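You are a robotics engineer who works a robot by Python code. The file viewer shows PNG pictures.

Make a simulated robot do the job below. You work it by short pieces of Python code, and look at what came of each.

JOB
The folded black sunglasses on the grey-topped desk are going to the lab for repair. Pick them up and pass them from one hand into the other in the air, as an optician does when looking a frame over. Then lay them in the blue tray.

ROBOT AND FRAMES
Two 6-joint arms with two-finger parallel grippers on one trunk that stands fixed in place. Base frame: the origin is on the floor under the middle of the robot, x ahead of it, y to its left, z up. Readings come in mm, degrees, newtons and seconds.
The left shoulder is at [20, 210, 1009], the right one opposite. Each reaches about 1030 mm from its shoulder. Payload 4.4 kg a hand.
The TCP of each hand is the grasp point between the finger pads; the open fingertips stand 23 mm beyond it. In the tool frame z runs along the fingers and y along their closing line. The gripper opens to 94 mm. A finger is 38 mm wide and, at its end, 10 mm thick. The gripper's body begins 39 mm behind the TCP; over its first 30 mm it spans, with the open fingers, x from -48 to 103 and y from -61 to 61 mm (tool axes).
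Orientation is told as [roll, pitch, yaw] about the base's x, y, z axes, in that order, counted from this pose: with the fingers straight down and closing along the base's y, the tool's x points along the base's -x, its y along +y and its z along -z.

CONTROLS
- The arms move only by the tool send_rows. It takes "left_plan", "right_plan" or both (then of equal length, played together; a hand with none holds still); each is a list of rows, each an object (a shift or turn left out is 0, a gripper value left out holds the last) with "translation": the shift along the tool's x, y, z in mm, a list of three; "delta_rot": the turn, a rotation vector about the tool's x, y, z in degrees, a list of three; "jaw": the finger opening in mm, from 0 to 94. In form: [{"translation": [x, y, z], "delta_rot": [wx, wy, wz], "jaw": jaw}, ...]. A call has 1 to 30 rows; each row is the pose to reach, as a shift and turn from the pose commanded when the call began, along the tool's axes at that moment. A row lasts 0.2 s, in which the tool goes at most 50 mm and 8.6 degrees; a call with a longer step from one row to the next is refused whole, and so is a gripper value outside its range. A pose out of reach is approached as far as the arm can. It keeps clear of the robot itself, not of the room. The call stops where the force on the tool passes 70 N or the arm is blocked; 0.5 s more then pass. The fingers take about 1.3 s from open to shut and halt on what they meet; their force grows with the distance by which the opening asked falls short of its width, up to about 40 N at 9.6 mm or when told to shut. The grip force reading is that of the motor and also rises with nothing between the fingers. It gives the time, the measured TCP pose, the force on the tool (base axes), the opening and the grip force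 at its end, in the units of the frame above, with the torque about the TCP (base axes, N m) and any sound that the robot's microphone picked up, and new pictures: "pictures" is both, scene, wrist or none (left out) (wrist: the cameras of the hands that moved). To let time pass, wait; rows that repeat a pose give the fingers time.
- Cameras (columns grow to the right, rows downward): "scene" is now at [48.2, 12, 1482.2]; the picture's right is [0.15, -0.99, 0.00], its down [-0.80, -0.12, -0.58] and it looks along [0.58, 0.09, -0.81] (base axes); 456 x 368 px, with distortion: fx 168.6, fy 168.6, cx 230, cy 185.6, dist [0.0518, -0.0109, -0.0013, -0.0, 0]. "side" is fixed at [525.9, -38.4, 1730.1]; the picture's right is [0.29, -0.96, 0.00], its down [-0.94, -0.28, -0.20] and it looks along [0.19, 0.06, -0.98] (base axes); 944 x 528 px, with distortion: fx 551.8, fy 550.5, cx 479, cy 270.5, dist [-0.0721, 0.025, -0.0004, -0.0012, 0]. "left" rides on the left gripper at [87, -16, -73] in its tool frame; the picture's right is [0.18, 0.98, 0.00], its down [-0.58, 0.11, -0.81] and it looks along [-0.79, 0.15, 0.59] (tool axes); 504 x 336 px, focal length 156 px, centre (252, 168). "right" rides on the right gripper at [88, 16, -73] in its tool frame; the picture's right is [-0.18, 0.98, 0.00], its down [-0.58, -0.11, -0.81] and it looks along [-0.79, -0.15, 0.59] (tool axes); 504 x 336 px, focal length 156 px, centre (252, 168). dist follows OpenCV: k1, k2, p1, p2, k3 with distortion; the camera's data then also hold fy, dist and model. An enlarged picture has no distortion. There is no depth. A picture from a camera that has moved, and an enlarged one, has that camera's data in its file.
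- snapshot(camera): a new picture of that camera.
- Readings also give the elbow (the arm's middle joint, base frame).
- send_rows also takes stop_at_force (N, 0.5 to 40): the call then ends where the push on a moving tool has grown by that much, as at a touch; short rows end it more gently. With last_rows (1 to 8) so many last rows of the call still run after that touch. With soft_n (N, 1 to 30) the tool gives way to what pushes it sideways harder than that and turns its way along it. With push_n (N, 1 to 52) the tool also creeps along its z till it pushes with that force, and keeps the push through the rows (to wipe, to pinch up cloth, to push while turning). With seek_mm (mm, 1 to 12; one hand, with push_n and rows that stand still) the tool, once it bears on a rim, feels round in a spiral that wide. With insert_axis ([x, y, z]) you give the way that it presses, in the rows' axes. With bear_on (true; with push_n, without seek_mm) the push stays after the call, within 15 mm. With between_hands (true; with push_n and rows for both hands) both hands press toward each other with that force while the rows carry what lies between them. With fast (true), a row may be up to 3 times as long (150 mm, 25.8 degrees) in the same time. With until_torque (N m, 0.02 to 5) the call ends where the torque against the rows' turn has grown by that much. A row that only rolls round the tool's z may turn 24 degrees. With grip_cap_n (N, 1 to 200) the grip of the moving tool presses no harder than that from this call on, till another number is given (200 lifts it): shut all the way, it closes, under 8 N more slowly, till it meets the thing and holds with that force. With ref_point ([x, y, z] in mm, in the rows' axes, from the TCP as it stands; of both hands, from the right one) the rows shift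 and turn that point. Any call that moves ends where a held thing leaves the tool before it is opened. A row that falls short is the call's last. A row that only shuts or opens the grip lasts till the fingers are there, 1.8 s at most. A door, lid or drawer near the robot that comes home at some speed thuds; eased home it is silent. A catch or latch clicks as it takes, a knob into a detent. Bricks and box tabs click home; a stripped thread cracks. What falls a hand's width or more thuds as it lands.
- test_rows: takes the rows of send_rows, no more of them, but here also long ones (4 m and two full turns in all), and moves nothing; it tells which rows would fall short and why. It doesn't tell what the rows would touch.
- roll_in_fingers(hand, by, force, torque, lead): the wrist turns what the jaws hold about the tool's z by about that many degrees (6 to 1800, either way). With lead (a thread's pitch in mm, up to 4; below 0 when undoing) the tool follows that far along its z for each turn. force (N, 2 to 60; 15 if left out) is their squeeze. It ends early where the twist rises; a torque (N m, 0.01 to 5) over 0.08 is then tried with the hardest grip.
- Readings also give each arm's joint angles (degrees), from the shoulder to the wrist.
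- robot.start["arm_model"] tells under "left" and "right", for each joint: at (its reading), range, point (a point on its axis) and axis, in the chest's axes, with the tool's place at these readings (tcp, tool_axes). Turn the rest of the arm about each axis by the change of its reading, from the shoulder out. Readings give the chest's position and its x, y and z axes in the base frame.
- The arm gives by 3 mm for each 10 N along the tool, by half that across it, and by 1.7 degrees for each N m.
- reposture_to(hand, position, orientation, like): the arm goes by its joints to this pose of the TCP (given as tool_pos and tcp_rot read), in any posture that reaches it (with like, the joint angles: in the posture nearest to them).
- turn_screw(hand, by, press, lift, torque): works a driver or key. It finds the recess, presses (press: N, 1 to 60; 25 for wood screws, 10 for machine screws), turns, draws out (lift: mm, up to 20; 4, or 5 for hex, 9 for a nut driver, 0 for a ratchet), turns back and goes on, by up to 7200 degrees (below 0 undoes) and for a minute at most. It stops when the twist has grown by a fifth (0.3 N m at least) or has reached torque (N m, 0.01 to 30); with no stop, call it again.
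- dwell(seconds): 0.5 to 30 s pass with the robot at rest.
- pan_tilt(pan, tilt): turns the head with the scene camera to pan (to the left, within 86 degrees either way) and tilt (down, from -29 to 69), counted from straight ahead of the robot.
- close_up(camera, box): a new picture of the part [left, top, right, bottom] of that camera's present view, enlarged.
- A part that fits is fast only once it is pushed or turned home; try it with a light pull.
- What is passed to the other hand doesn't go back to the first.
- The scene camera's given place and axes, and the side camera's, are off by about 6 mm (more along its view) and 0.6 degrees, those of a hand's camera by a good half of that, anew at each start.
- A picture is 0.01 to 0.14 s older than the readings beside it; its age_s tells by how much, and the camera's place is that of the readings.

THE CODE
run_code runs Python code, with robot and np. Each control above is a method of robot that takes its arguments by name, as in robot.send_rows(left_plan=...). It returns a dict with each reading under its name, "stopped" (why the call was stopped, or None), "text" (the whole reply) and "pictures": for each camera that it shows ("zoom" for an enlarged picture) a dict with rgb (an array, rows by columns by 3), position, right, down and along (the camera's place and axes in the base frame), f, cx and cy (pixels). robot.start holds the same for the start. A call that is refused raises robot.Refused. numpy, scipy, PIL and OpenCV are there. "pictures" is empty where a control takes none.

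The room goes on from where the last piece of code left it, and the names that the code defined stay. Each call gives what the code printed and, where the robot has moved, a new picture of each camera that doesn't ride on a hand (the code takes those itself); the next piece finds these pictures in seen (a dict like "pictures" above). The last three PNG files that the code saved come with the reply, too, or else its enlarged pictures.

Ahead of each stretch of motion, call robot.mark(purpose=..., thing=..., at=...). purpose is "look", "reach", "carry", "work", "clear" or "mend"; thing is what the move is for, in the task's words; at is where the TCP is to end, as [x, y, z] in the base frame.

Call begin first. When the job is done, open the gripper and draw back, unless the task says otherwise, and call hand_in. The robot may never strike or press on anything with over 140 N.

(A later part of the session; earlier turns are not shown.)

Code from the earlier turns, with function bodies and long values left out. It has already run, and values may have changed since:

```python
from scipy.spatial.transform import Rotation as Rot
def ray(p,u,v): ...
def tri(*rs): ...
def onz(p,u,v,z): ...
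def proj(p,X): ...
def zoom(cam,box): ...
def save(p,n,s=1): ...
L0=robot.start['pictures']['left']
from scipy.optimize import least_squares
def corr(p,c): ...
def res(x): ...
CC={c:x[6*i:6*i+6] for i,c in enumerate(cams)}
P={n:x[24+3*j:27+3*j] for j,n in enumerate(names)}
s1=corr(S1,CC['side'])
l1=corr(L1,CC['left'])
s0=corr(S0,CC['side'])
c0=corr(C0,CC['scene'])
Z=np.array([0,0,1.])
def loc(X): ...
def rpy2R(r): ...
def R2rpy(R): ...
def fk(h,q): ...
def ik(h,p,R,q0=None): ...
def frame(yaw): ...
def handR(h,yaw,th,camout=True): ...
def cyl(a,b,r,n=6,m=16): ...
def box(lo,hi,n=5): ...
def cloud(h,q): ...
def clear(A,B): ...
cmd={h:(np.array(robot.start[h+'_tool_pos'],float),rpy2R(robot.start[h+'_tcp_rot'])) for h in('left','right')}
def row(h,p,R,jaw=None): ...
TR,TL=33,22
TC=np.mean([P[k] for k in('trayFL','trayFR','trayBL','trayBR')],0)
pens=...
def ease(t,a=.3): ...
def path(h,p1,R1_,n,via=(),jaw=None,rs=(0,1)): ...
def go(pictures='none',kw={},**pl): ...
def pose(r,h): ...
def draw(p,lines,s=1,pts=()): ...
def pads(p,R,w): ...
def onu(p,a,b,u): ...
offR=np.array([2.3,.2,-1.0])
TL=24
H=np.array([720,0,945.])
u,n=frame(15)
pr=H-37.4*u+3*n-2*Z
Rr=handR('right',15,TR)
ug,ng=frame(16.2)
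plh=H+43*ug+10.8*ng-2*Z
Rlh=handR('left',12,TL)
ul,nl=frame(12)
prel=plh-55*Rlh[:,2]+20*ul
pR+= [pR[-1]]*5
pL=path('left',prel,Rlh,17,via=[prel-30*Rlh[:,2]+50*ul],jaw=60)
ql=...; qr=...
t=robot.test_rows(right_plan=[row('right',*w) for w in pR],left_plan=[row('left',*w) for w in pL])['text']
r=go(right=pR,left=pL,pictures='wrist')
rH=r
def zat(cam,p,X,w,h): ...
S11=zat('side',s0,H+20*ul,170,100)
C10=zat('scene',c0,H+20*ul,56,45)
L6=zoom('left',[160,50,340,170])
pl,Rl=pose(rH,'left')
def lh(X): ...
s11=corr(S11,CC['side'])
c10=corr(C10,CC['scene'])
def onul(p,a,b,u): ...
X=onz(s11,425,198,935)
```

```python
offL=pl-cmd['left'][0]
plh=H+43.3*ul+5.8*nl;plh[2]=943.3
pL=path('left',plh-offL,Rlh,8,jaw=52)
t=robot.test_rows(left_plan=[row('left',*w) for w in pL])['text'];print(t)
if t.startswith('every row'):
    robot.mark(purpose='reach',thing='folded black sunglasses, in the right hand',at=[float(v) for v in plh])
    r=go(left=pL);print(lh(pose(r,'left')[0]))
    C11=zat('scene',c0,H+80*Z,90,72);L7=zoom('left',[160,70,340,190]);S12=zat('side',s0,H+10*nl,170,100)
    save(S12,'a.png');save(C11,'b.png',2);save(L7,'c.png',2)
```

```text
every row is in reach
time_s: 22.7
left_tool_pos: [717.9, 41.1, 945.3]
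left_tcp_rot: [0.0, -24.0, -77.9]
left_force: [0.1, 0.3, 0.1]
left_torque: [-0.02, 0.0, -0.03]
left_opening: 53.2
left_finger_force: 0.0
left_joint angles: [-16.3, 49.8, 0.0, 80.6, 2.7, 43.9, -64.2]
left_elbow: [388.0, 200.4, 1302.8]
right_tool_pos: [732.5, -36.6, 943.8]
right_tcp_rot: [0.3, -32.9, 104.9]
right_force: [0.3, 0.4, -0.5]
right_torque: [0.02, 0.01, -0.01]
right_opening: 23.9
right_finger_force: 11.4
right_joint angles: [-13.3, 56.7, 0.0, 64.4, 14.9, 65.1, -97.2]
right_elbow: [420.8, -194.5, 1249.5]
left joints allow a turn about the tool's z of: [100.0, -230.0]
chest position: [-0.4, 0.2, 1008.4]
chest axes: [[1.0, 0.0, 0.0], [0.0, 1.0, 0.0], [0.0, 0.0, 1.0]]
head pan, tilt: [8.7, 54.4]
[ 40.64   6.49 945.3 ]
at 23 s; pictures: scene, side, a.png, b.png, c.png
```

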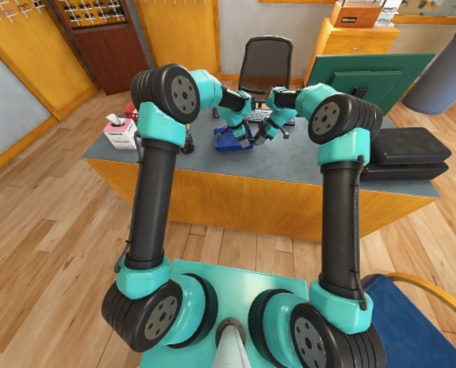

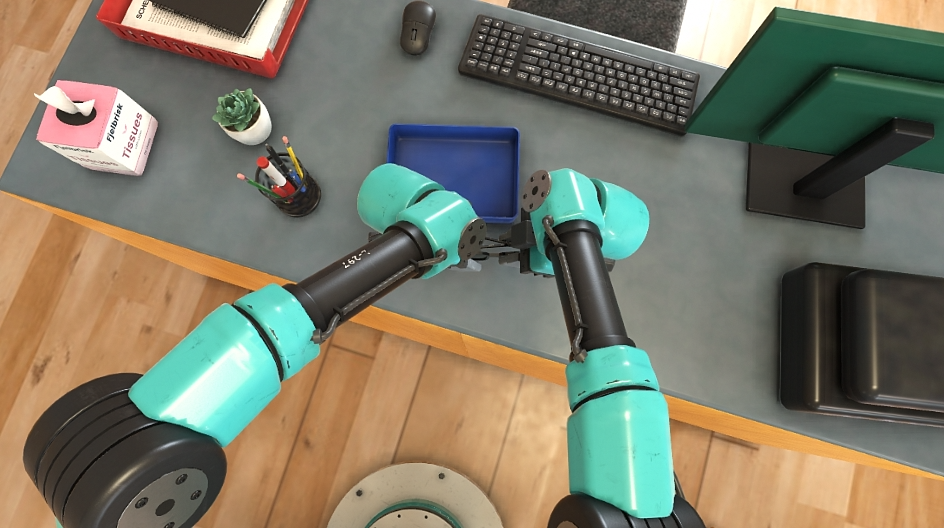

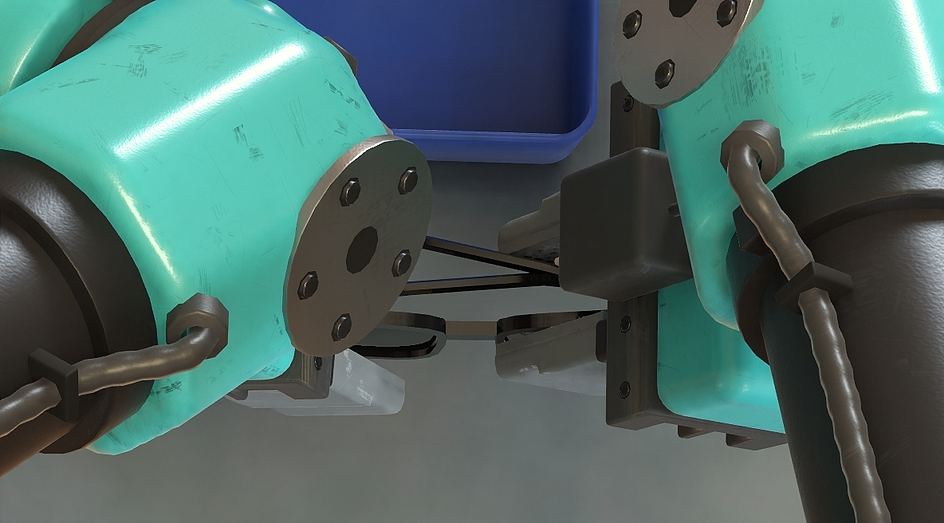

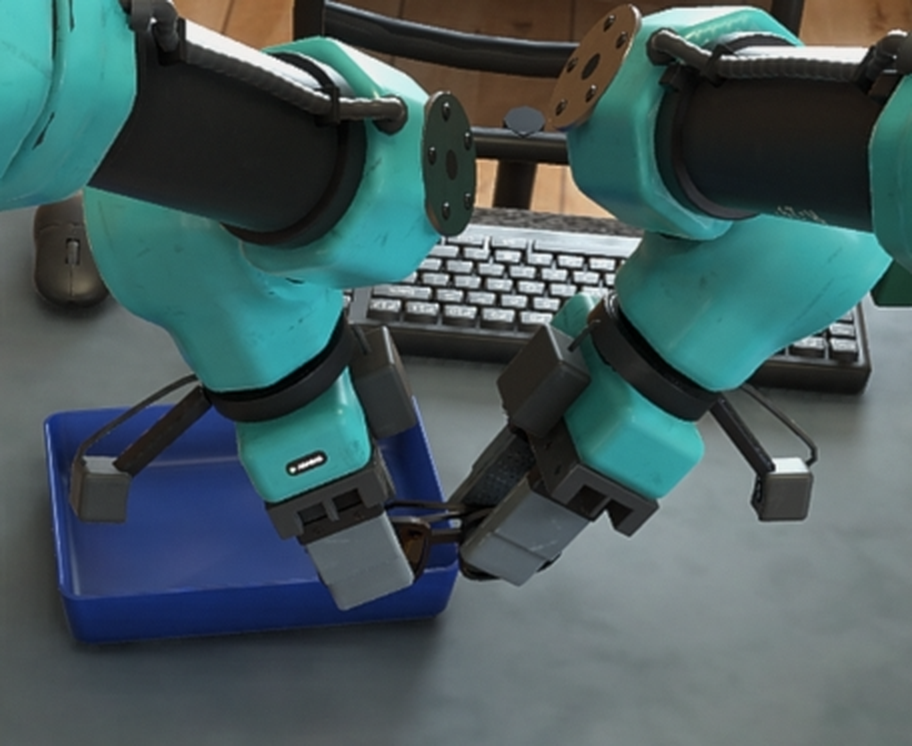

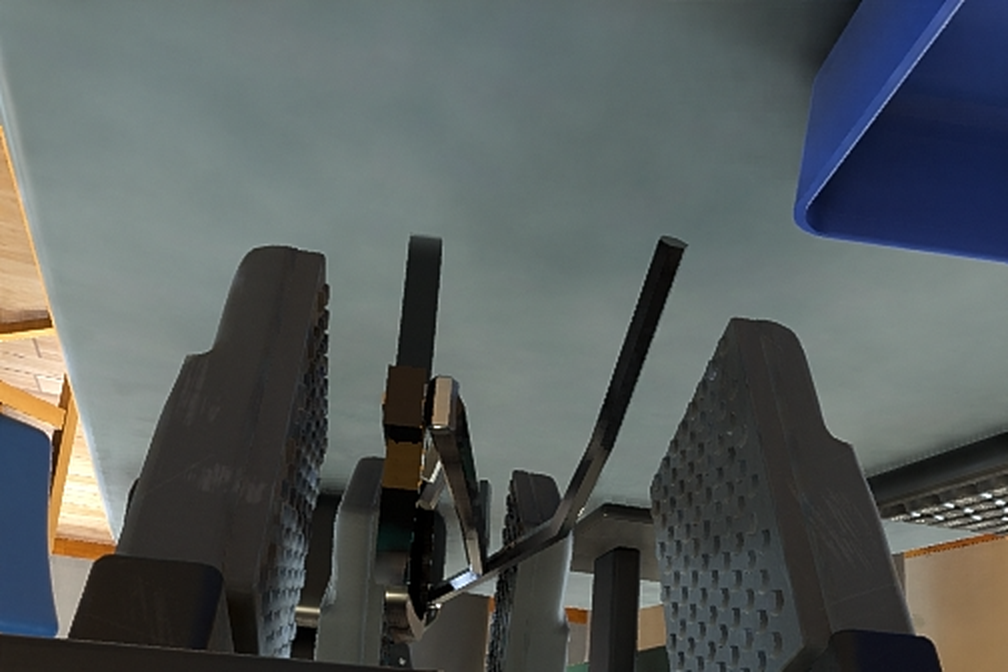

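```python
a=lh(onul(L7,410/2,240/2,53));b=lh(onul(L7,687/2,246/2,59));c=lh(onul(L7,384/2,487/2,54));print(a,b,c,lh(onul(L7,443/2,428/2,65.5)))
cn=((a[1]+c[1])/2+b[1]-.6)/2+.55;print('centre',cn)
dn=float(np.clip(cn-lh(pose(r,'left')[0])[1],-1.5,1.5))
p1=cmd['left'][0]+dn*nl-1.5*Z+1*ul
robot.mark(purpose='reach',thing='folded black sunglasses, in the right hand',at=[float(v) for v in plh])
r=go(left=[(p1,Rlh,46),(p1,Rlh,0)],kw=dict(grip_cap_n=14));rL=r;print(lh(pose(r,'left')[0]))
C11=zat('scene',c0,H+10*Z,50,40);L8=zoom('left',[160,70,340,190]);R9=zoom('right',[170,70,350,190])
save(R9,'a.png',2);save(C11,'b.png',2);save(L8,'c.png',2)
```

```text
[ 53.   -11.18 918.07] [ 59.    21.36 916.55] [ 54.   -10.95 949.26] [ 65.5   -5.76 945.69]
centre 5.398718002553912
time_s: 24.5
left_tool_pos: [715.3, 42.0, 944.8]
left_tcp_rot: [0.4, -24.0, -78.1]
left_force: [-1.9, 0.9, 0.5]
left_torque: [0.01, -0.09, 0.07]
left_opening: 37.0
left_finger_force: 11.4
left_joint angles: [-16.2, 49.6, 0.0, 81.2, 2.7, 43.3, -64.7]
left_elbow: [386.5, 201.8, 1300.7]
right_tool_pos: [732.7, -36.6, 943.8]
right_tcp_rot: [0.3, -33.0, 104.6]
right_force: [1.6, 0.3, -0.6]
right_torque: [-0.03, 0.05, -0.12]
right_opening: 23.9
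right_finger_force: 12.0
right_joint angles: [-13.3, 56.7, 0.0, 64.4, 14.9, 65.2, -96.9]
right_elbow: [422.4, -196.8, 1250.3]
left joints allow a turn about the tool's z of: [100.0, -230.0]
chest position: [-0.4, 0.2, 1008.4]
chest axes: [[1.0, 0.0, 0.0], [0.0, 1.0, 0.0], [0.0, 0.0, 1.0]]
head pan, tilt: [8.7, 54.4]
[ 42.06   4.13 944.8 ]
at 25 s; pictures: scene, side, a.png, b.png, c.png
```

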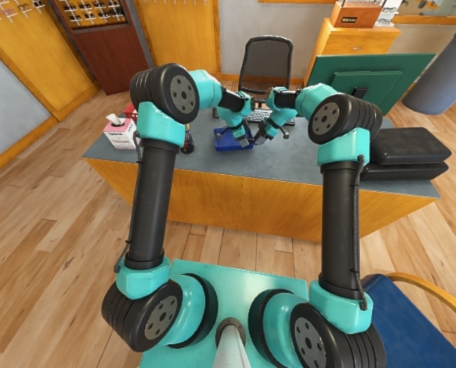

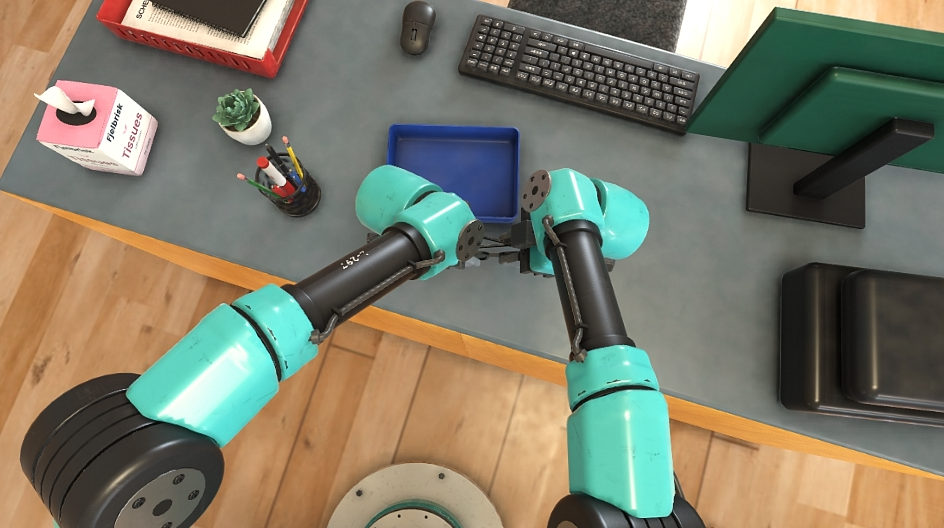

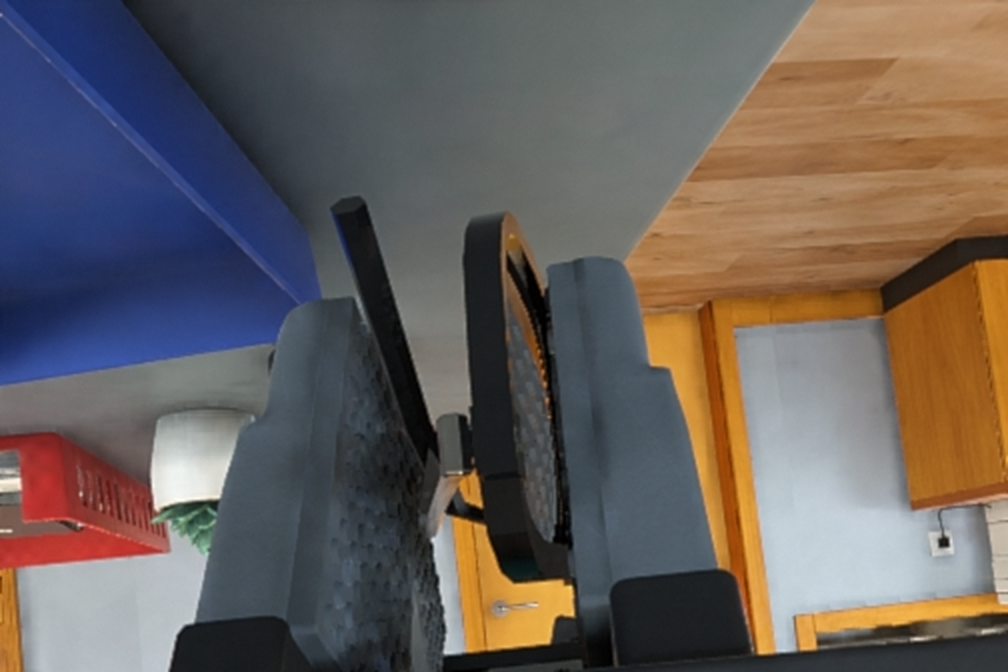

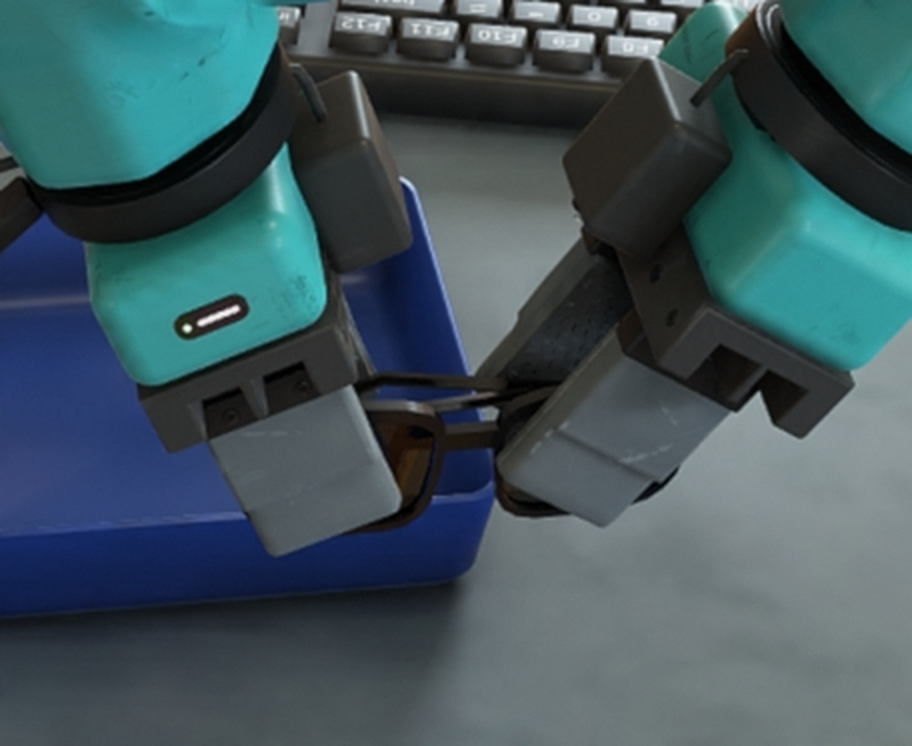

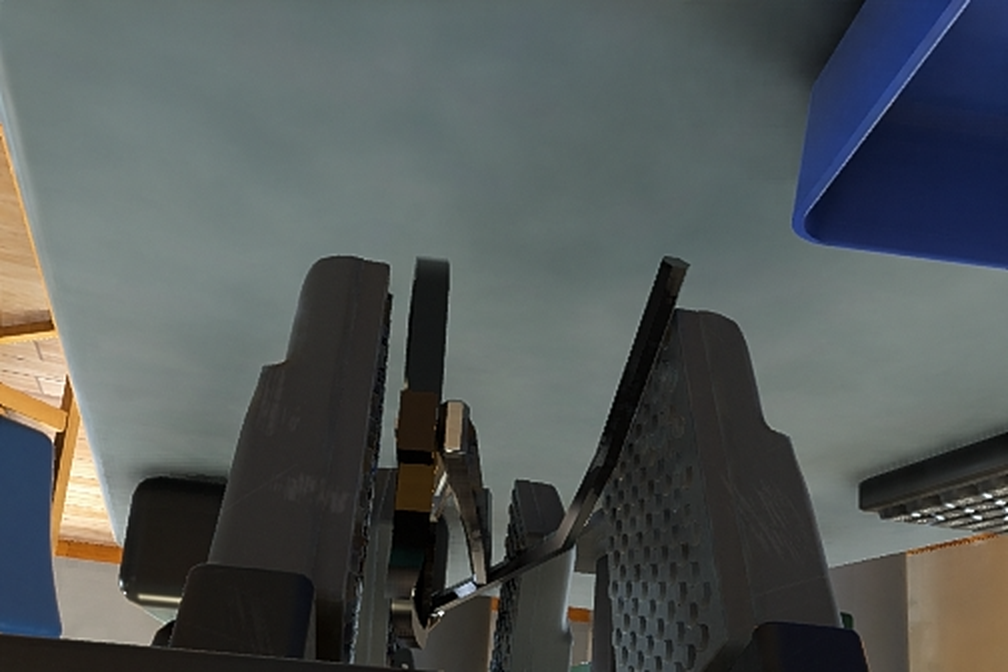

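```python
A=zoom('left',[205,108,265,148]);B=zoom('left',[200,148,260,188]);Cc=zat('side',s0,H+20*ul,60,40)
save(np.uint8(255*(A['rgb']/255)**.6),'a.png',2);save(np.uint8(255*(B['rgb']/255)**.6),'b.png',2);save(Cc,'c.png')
```

```text
at 25 s; pictures: a.png, b.png, c.png
```

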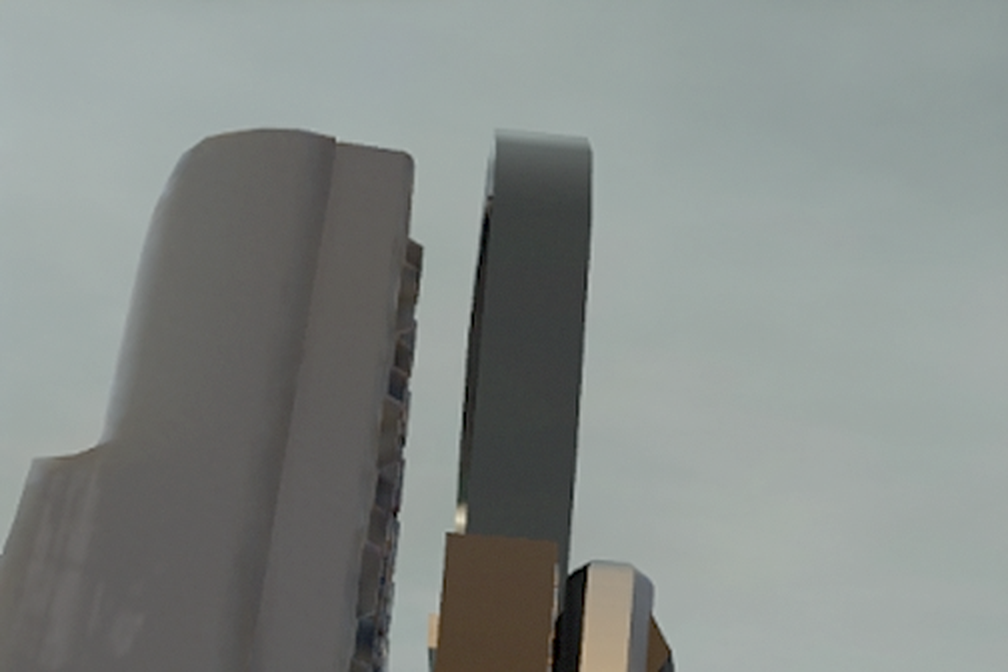

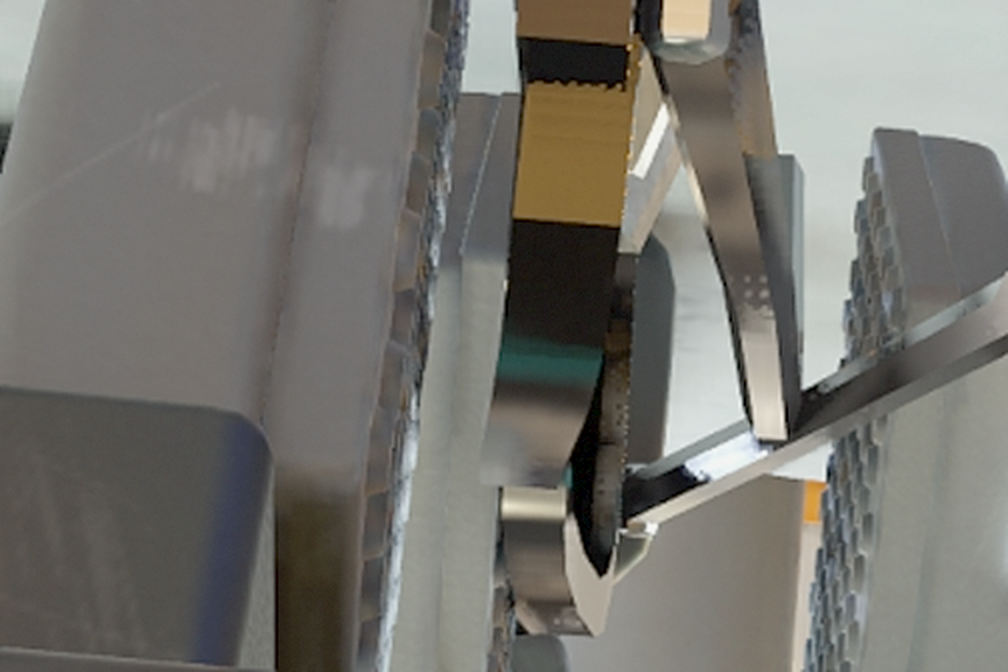

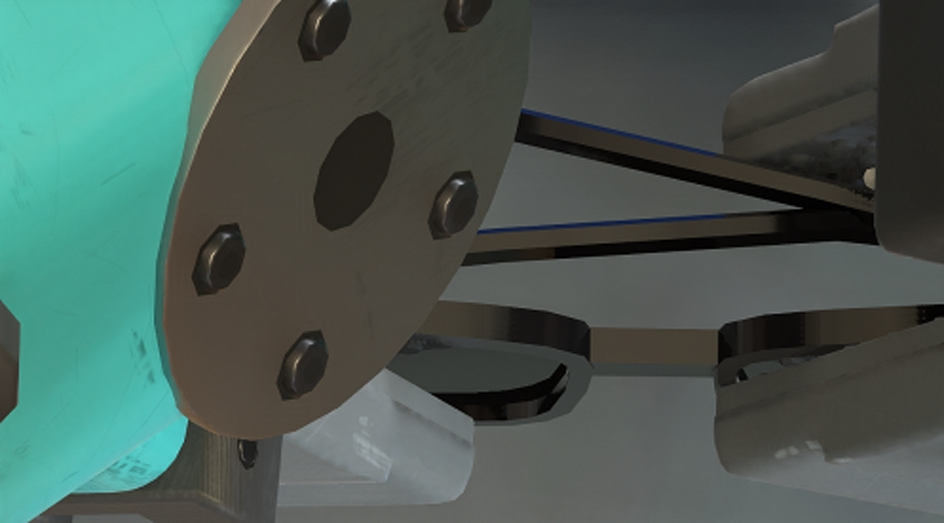

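```python
Xm,e=tri(ray(s1,315,173),ray(l1,381,203));print('mid',loc(Xm),e)
M={'hingeL':loc(P['hingeL']),'tip':loc(P['tip']),'bend':loc(P['bend']),'mid':loc(Xm),'hingeR':loc(P['hingeR'])}
pl2,Rl2=pose(rL,'left')
ob={'hingeL':(455,451),'tip':(676,262),'bend':(561,541),'hingeR':(438,611)}
def Wd(m,x): return H+x[:3]+Rot.from_rotvec(np.radians(x[3:])).apply(m[0]*ug+m[1]*ng+(m[2]-834.66)*Z)
f=lambda x:np.r_[np.concatenate([(proj(L8,Wd(M[k],x))*2-v)/3 for k,v in ob.items()]),x[:3]/3,x[3:]/1.5]
s=least_squares(f,np.zeros(6));print(s.x,s.cost)
T={k:Rl2.T@(Wd(m,s.x)-pl2) for k,m in M.items()};print(T)
for uv,y in(((388,264),-19.5),((675,309),18.5)):
    o,dd=ray(L8,uv[0]/2,uv[1]/2);o=Rl2.T@(o-pl2);dd=Rl2.T@dd;print('corner',o+dd*(y-o[1])/dd[1],o+dd*(18-o[0])/dd[0])
A=zoom('left',[245,108,320,168]);save(np.uint8(255*(A['rgb']/255)**.6),'a.png',2)
```

```text
mid [ 35.27  22.97 823.56] [0.2, 0.2]
[-1.23 -4.74 -3.2   0.42  0.57 -0.56] 7.399542340217777
{'hingeL': array([ 18.94, -10.52,  -5.9 ]), 'tip': array([25.36, 16.  , 25.2 ]), 'bend': array([-22.72,  13.23,  15.66]), 'mid': array([-3.15, 14.17, 16.75]), 'hingeR': array([-101.37,   -2.27,   49.06])}
corner [ 30.08 -19.5    9.36] [ 18.   -20.09  25.73]
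corner [18.06 18.5  25.63] [18.   18.53 25.71]
at 25 s; pictures: a.png
```

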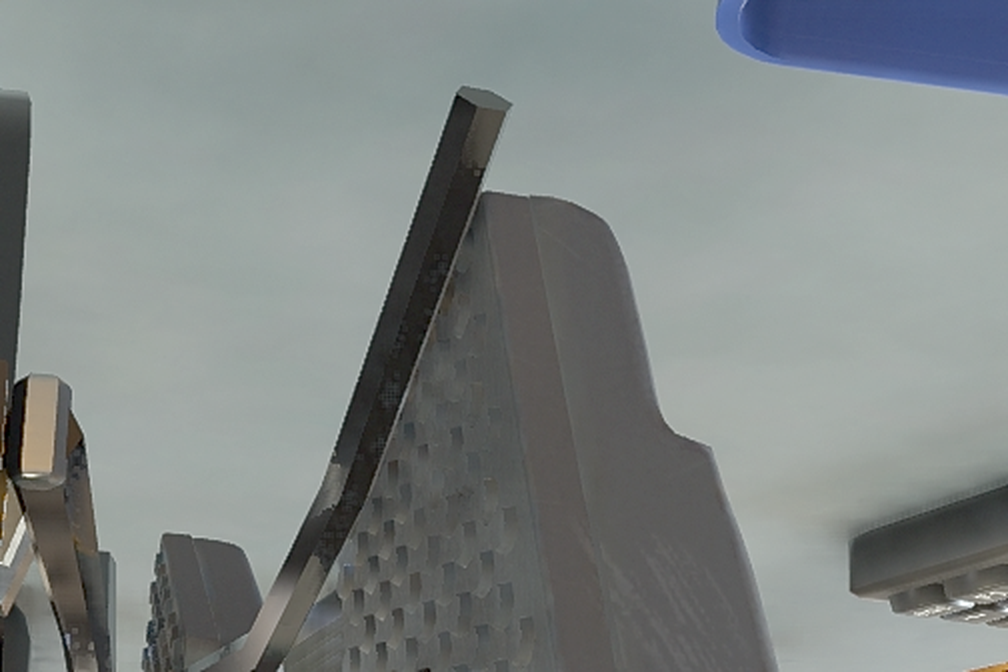

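```python
for nm,p,(pp,RR) in(('L0',L0,pose(robot.start,'left')),('L6',L6,pose(rH,'left')),('L8',L8,(pl2,Rl2)),('A',A,(pl2,Rl2))):
    print(nm,RR.T@(p['position']-pp),RR.T@p['along'],p['position'],p['f'],p['cx'],p['cy'])
print(L7['position'],L7['along'],L8['along'],L7['cx'],L7['cy'])
print(R9['position'],rH['pictures']['right']['position'])
```

```text
L0 [ 86.53 -17.17 -73.38] [-0.79  0.15  0.59] [ 436.1  235.5 1092.5] 156.2 252.0 168.0
L6 [ 85.98 -16.2  -72.65] [-0.79  0.15  0.59] [ 671.5  189.1 1024.8] 437.4 257.6 330.4
L8 [ 88.91 -16.64 -70.35] [-0.79  0.15  0.59] [675.9 145.9 972.8] 437.4 257.6 274.4
A [ 88.91 -16.64 -70.35] [-0.79  0.15  0.59] [675.9 145.9 972.8] 874.7 81.2 336.0
[678.7 143.3 976.1] [ 0.35 -0.91 -0.22] [ 0.35 -0.91 -0.22] 257.6 274.4
[ 745.6 -148.5  957.9] [ 746.1 -149.4  957.6]
at 25 s; pictures: none, as the robot has not moved
```

```python
p0=cmd['left'][0];p1=p0-7*ul-1.5*Z-0.3*nl
pL=[(p0,Rlh,46),((p0+p1)/2,Rlh,46),(p1,Rlh,46),(p1,Rlh,0)]
t=robot.test_rows(left_plan=[row('left',*w) for w in pL])['text'];print(t)
if t.startswith('every row'):
    robot.mark(purpose='mend',thing='folded black sunglasses, in the right hand',at=[float(v) for v in p1])
    r=go(left=pL[:3])
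    if r['stopped'] is None: r=go(left=pL[3:],kw=dict(grip_cap_n=14));rL=r
    print(lh(pose(r,'left')[0]))
    C11=zat('scene',c0,H+10*Z,50,40);L9=zoom('left',[160,70,340,190])
    save(C11,'b.png',2);save(L9,'c.png',2)
```

```text
every row is in reach
time_s: 25.8
left_tool_pos: [716.6, 36.3, 941.4]
left_tcp_rot: [-0.1, -24.1, -77.9]
left_force: [0.0, -0.5, -0.7]
left_torque: [-0.02, 0.02, -0.03]
left_opening: 45.7
left_finger_force: 0.1
left_joint angles: [-16.5, 50.3, 0.0, 80.5, 2.8, 43.7, -64.2]
left_elbow: [391.8, 194.1, 1297.4]
right_tool_pos: [732.3, -36.5, 943.7]
right_tcp_rot: [-0.2, -32.9, 105.1]
right_force: [-0.4, -0.2, -0.8]
right_torque: [-0.04, 0.0, 0.0]
right_opening: 23.9
right_finger_force: 11.5
right_joint angles: [-13.3, 56.5, 0.0, 64.8, 14.9, 64.5, -97.4]
right_elbow: [418.5, -199.9, 1251.0]
left joints allow a turn about the tool's z of: [100.0, -230.0]
chest position: [-0.4, 0.2, 1008.4]
chest axes: [[1.0, 0.0, 0.0], [0.0, 1.0, 0.0], [0.0, 0.0, 1.0]]
head pan, tilt: [8.7, 54.4]
time_s: 27.2
left_tool_pos: [716.6, 36.2, 941.4]
left_tcp_rot: [0.5, -23.9, -78.0]
left_force: [-0.4, -1.0, -0.2]
left_mean force: [-0.22, -0.05, -0.2]
left_torque: [0.03, -0.11, 0.05]
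left_opening: 36.2
left_finger_force: 10.8
left_joint angles: [-16.6, 50.1, 0.0, 81.0, 2.5, 42.9, -63.9]
left_elbow: [388.4, 198.0, 1297.8]
right_tool_pos: [732.4, -36.6, 943.6]
right_tcp_rot: [0.0, -32.9, 104.8]
right_force: [0.0, 0.9, -0.3]
right_mean force: [0.18, -0.08, -0.18]
right_torque: [-0.03, 0.11, -0.08]
right_opening: 24.1
right_finger_force: 11.5
right_joint angles: [-13.3, 56.5, 0.0, 64.7, 14.9, 64.7, -97.1]
right_elbow: [423.1, -196.5, 1248.7]
left joints allow a turn about the tool's z of: [100.0, -230.0]
chest position: [-0.4, 0.2, 1008.4]
chest axes: [[1.0, 0.0, 0.0], [0.0, 1.0, 0.0], [0.0, 0.0, 1.0]]
head pan, tilt: [8.7, 54.4]
[ 36.12   4.2  941.4 ]
at 27 s; pictures: scene, side, b.png, c.png
```

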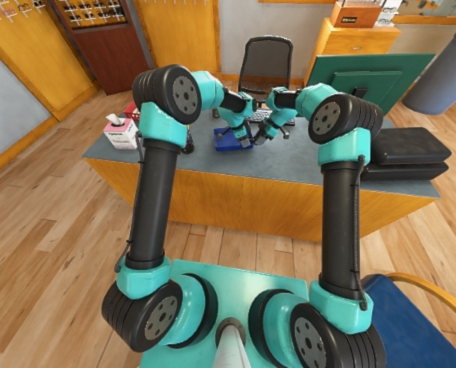

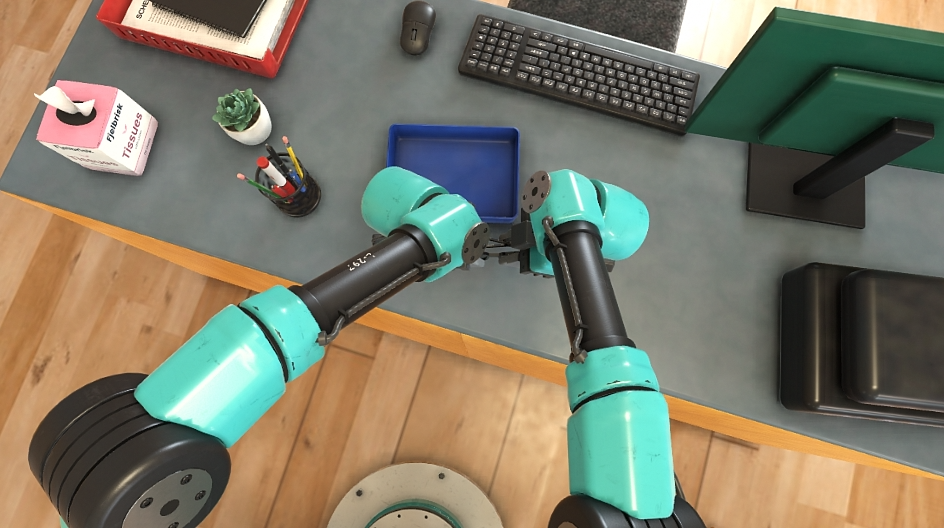

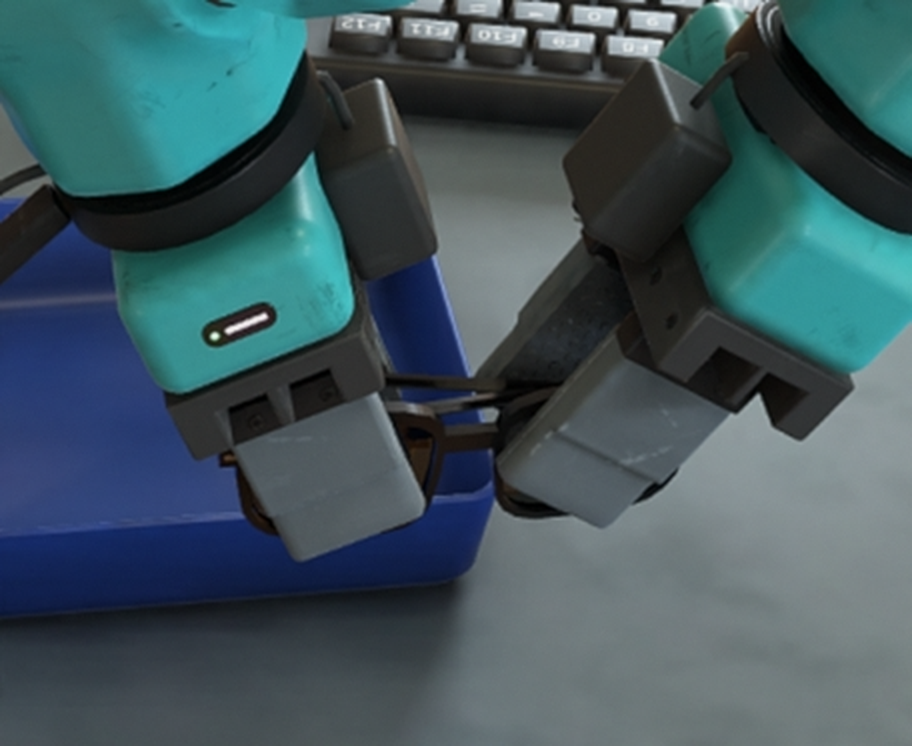

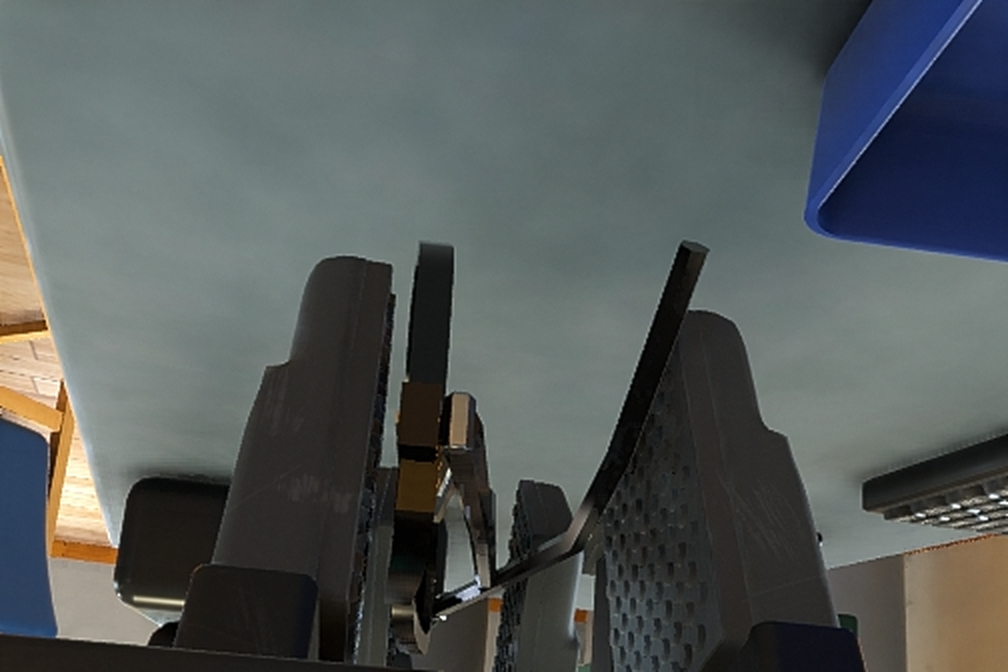

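```python
pback=cmd['right'][0]-70*Rr[:,2]-70*u-25*n
robot.mark(purpose='clear',thing='folded black sunglasses, now in the left hand',at=[float(v) for v in pback])
r=go(right=[(*cmd['right'],60)])
if r['stopped'] is None and r['left_opening']>32 and r['left_finger_force']>6:
    r=go(right=path('right',pback,Rr,8,via=[cmd['right'][0]-50*Rr[:,2]-15*u],jaw=80))
C12=zat('scene',c0,H+10*Z,50,40);L10=zoom('left',[160,70,340,190]);S13=zat('side',s0,H,150,90)
save(S13,'a.png');save(C12,'b.png',2);save(L10,'c.png',2)
```

```text
time_s: 28.2
left_tool_pos: [716.7, 36.1, 941.2]
left_tcp_rot: [-0.1, -23.9, -77.6]
left_force: [0.2, 0.4, 0.4]
left_mean force: [-0.44, -0.06, -0.25]
left_torque: [0.0, -0.02, -0.02]
left_opening: 36.0
left_finger_force: 11.0
left_joint angles: [-16.6, 50.3, 0.0, 80.6, 2.7, 43.6, -63.9]
left_elbow: [389.5, 197.4, 1297.8]
right_tool_pos: [732.4, -36.5, 943.7]
right_tcp_rot: [0.0, -32.9, 104.8]
right_force: [-0.5, -0.6, 0.0]
right_mean force: [0.3, -0.08, -0.17]
right_torque: [-0.04, 0.02, 0.01]
right_opening: 60.2
right_finger_force: 0.1
right_joint angles: [-13.3, 56.5, 0.0, 64.7, 14.9, 64.7, -97.1]
right_elbow: [425.1, -195.3, 1251.7]
right joints allow a turn about the tool's z of: [270.0, -70.0]
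chest position: [-0.4, 0.2, 1008.4]
chest axes: [[1.0, 0.0, 0.0], [0.0, 1.0, 0.0], [0.0, 0.0, 1.0]]
head pan, tilt: [8.7, 54.4]
time_s: 30.2
left_tool_pos: [716.7, 36.1, 941.3]
left_tcp_rot: [-0.1, -23.9, -77.6]
left_force: [0.8, -1.5, -0.4]
left_torque: [0.0, 0.03, 0.0]
left_opening: 36.0
left_finger_force: 11.5
left_joint angles: [-16.6, 50.3, 0.0, 80.6, 2.7, 43.6, -63.9]
left_elbow: [389.5, 197.4, 1297.8]
right_tool_pos: [735.8, -148.7, 1001.8]
right_tcp_rot: [0.0, -32.9, 104.8]
right_force: [-0.4, 0.5, 1.0]
right_torque: [0.01, 0.0, 0.0]
right_opening: 79.8
right_finger_force: 0.1
right_joint angles: [-6.8, 50.4, 0.0, 62.6, 13.3, 74.0, -101.0]
right_elbow: [402.9, -258.2, 1275.8]
right joints allow a turn about the tool's z of: [270.0, -70.0]
chest position: [-0.4, 0.2, 1008.4]
chest axes: [[1.0, 0.0, 0.0], [0.0, 1.0, 0.0], [0.0, 0.0, 1.0]]
head pan, tilt: [8.7, 54.4]
at 30 s; pictures: scene, side, a.png, b.png, c.png
```

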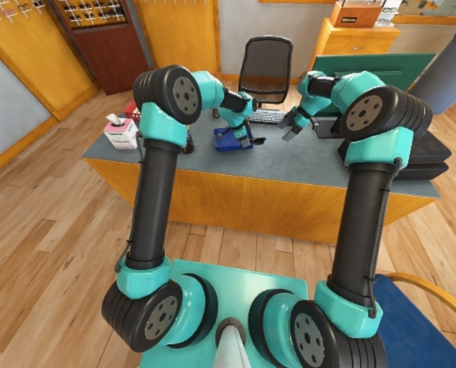

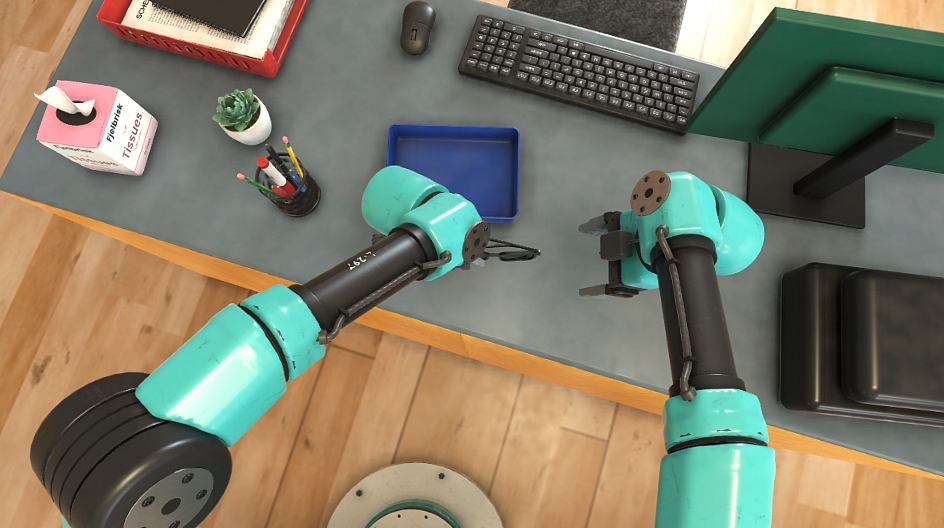

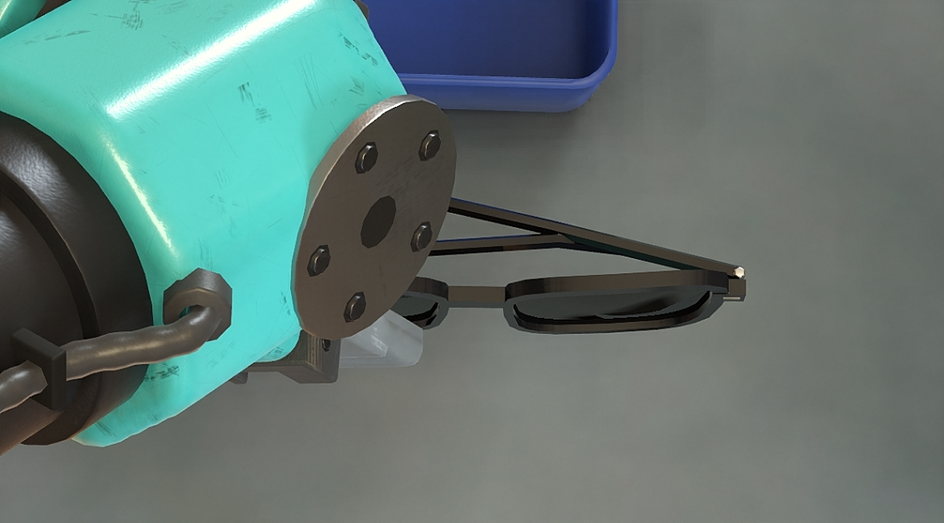

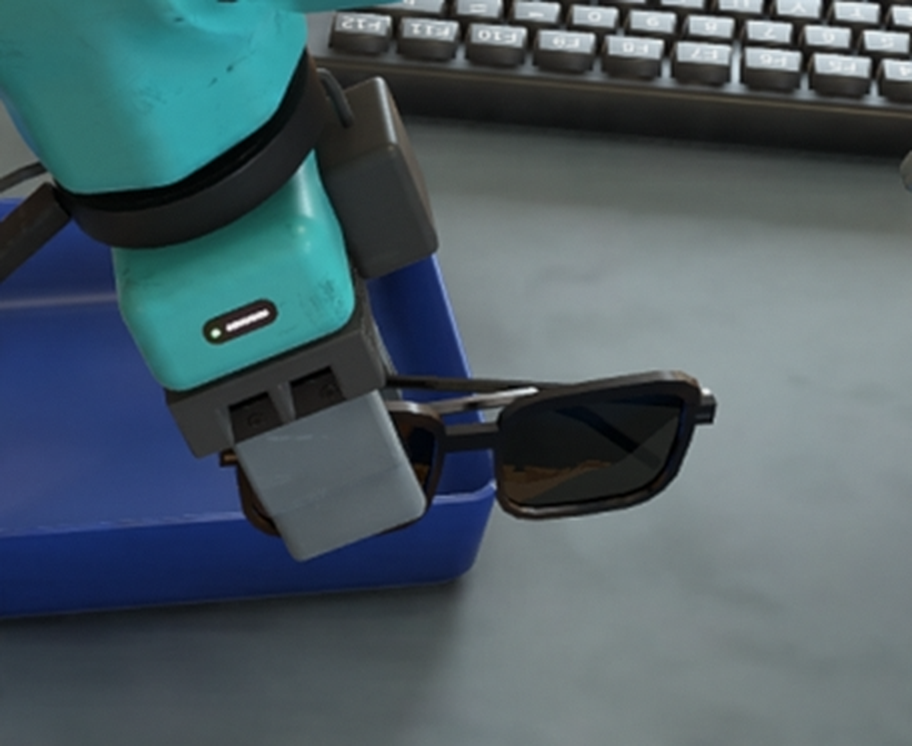

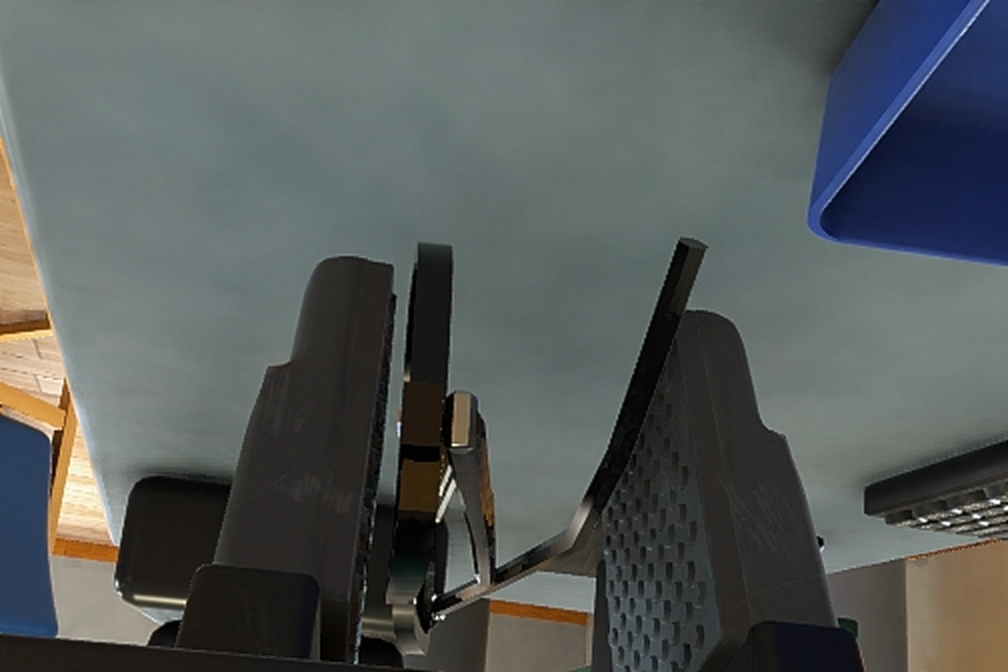

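```python
X,e=tri(ray(corr(S13,CC['side']),739,272),ray(corr(C12,CC['scene']),706/2,392/2));print('hingeR',lh(X),e)
pp=TC+35*ul+0*nl;pp[2]=843
pL=path('left',pp,Rlh,14,via=[pp+105*Z-15*nl,pp+70*Z],jaw=0)
ut,nt=frame(15.3);ql=np.array(r['left_joint angles'])
for w in pL[1::2]:
    ql,e=ik('left',w[0],w[1],ql);print(np.array([(w[0]-TC)@ut,(w[0]-TC)@nt,w[0][2]]).round(),round(e,1),clear(cloud('left',ql),pens))
t=robot.test_rows(left_plan=[row('left',*w) for w in pL])['text'];print(t)
if t.startswith('every row'):
    robot.mark(purpose='carry',thing='folded black sunglasses, to the blue tray',at=[float(pp[0]),float(pp[1]),834.])
    r=go(left=pL);rT=r;print(pp)
    Wr=robot.snapshot(camera='right')['pictures']['right']
    C13=zat('scene',c0,TC,60,48);L11=zoom('left',[130,40,370,200]);R10=zat('right',Wr,TC-20*Z,90,60)
    save(R10,'a.png',2);save(C13,'b.png',2);save(L11,'c.png',2)
```

```text
hingeR [-66.64   3.76 943.44] [0.3, 0.3]
[ -30. -148.  941.] 0.0 (149, 'cam', 'pens')
[ -15. -116.  941.] 0.0 (120, 'cam', 'pens')
[  5. -73. 938.] 0.0 (86, 'cam', 'pens')
[ 24. -30. 925.] 0.0 (64, 'cam', 'pens')
[ 34.  -3. 889.] 0.0 (57, 'cam', 'pens')
[ 35.   2. 855.] 0.0 (57, 'cam', 'pens')
[ 35.   2. 843.] 0.0 (56, 'cam', 'pens')
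every row is in reach
time_s: 33.3
left_tool_pos: [852.1, 145.4, 843.8]
left_tcp_rot: [-0.1, -23.9, -77.7]
left_force: [0.0, 0.2, 0.8]
left_torque: [-0.01, 0.01, -0.02]
left_opening: 36.0
left_finger_force: 11.9
left_joint angles: [-4.5, 72.2, 0.0, 39.8, 3.4, 62.9, -75.6]
left_elbow: [477.1, 213.1, 1117.9]
right_tool_pos: [735.9, -148.7, 1001.7]
right_tcp_rot: [0.0, -32.9, 104.8]
right_force: [-0.2, 0.3, 0.2]
right_torque: [-0.01, -0.01, -0.03]
right_opening: 79.8
right_finger_force: 0.0
right_joint angles: [-6.8, 50.5, 0.0, 62.6, 13.2, 74.1, -101.0]
right_elbow: [402.9, -258.2, 1275.8]
left joints allow a turn about the tool's z of: [90.0, -240.0]
chest position: [-0.4, 0.2, 1008.4]
chest axes: [[1.0, 0.0, 0.0], [0.0, 1.0, 0.0], [0.0, 0.0, 1.0]]
head pan, tilt: [8.7, 54.4]
[851.85 146.41 843.  ]
at 33 s; pictures: scene, side, a.png, b.png, c.png
```

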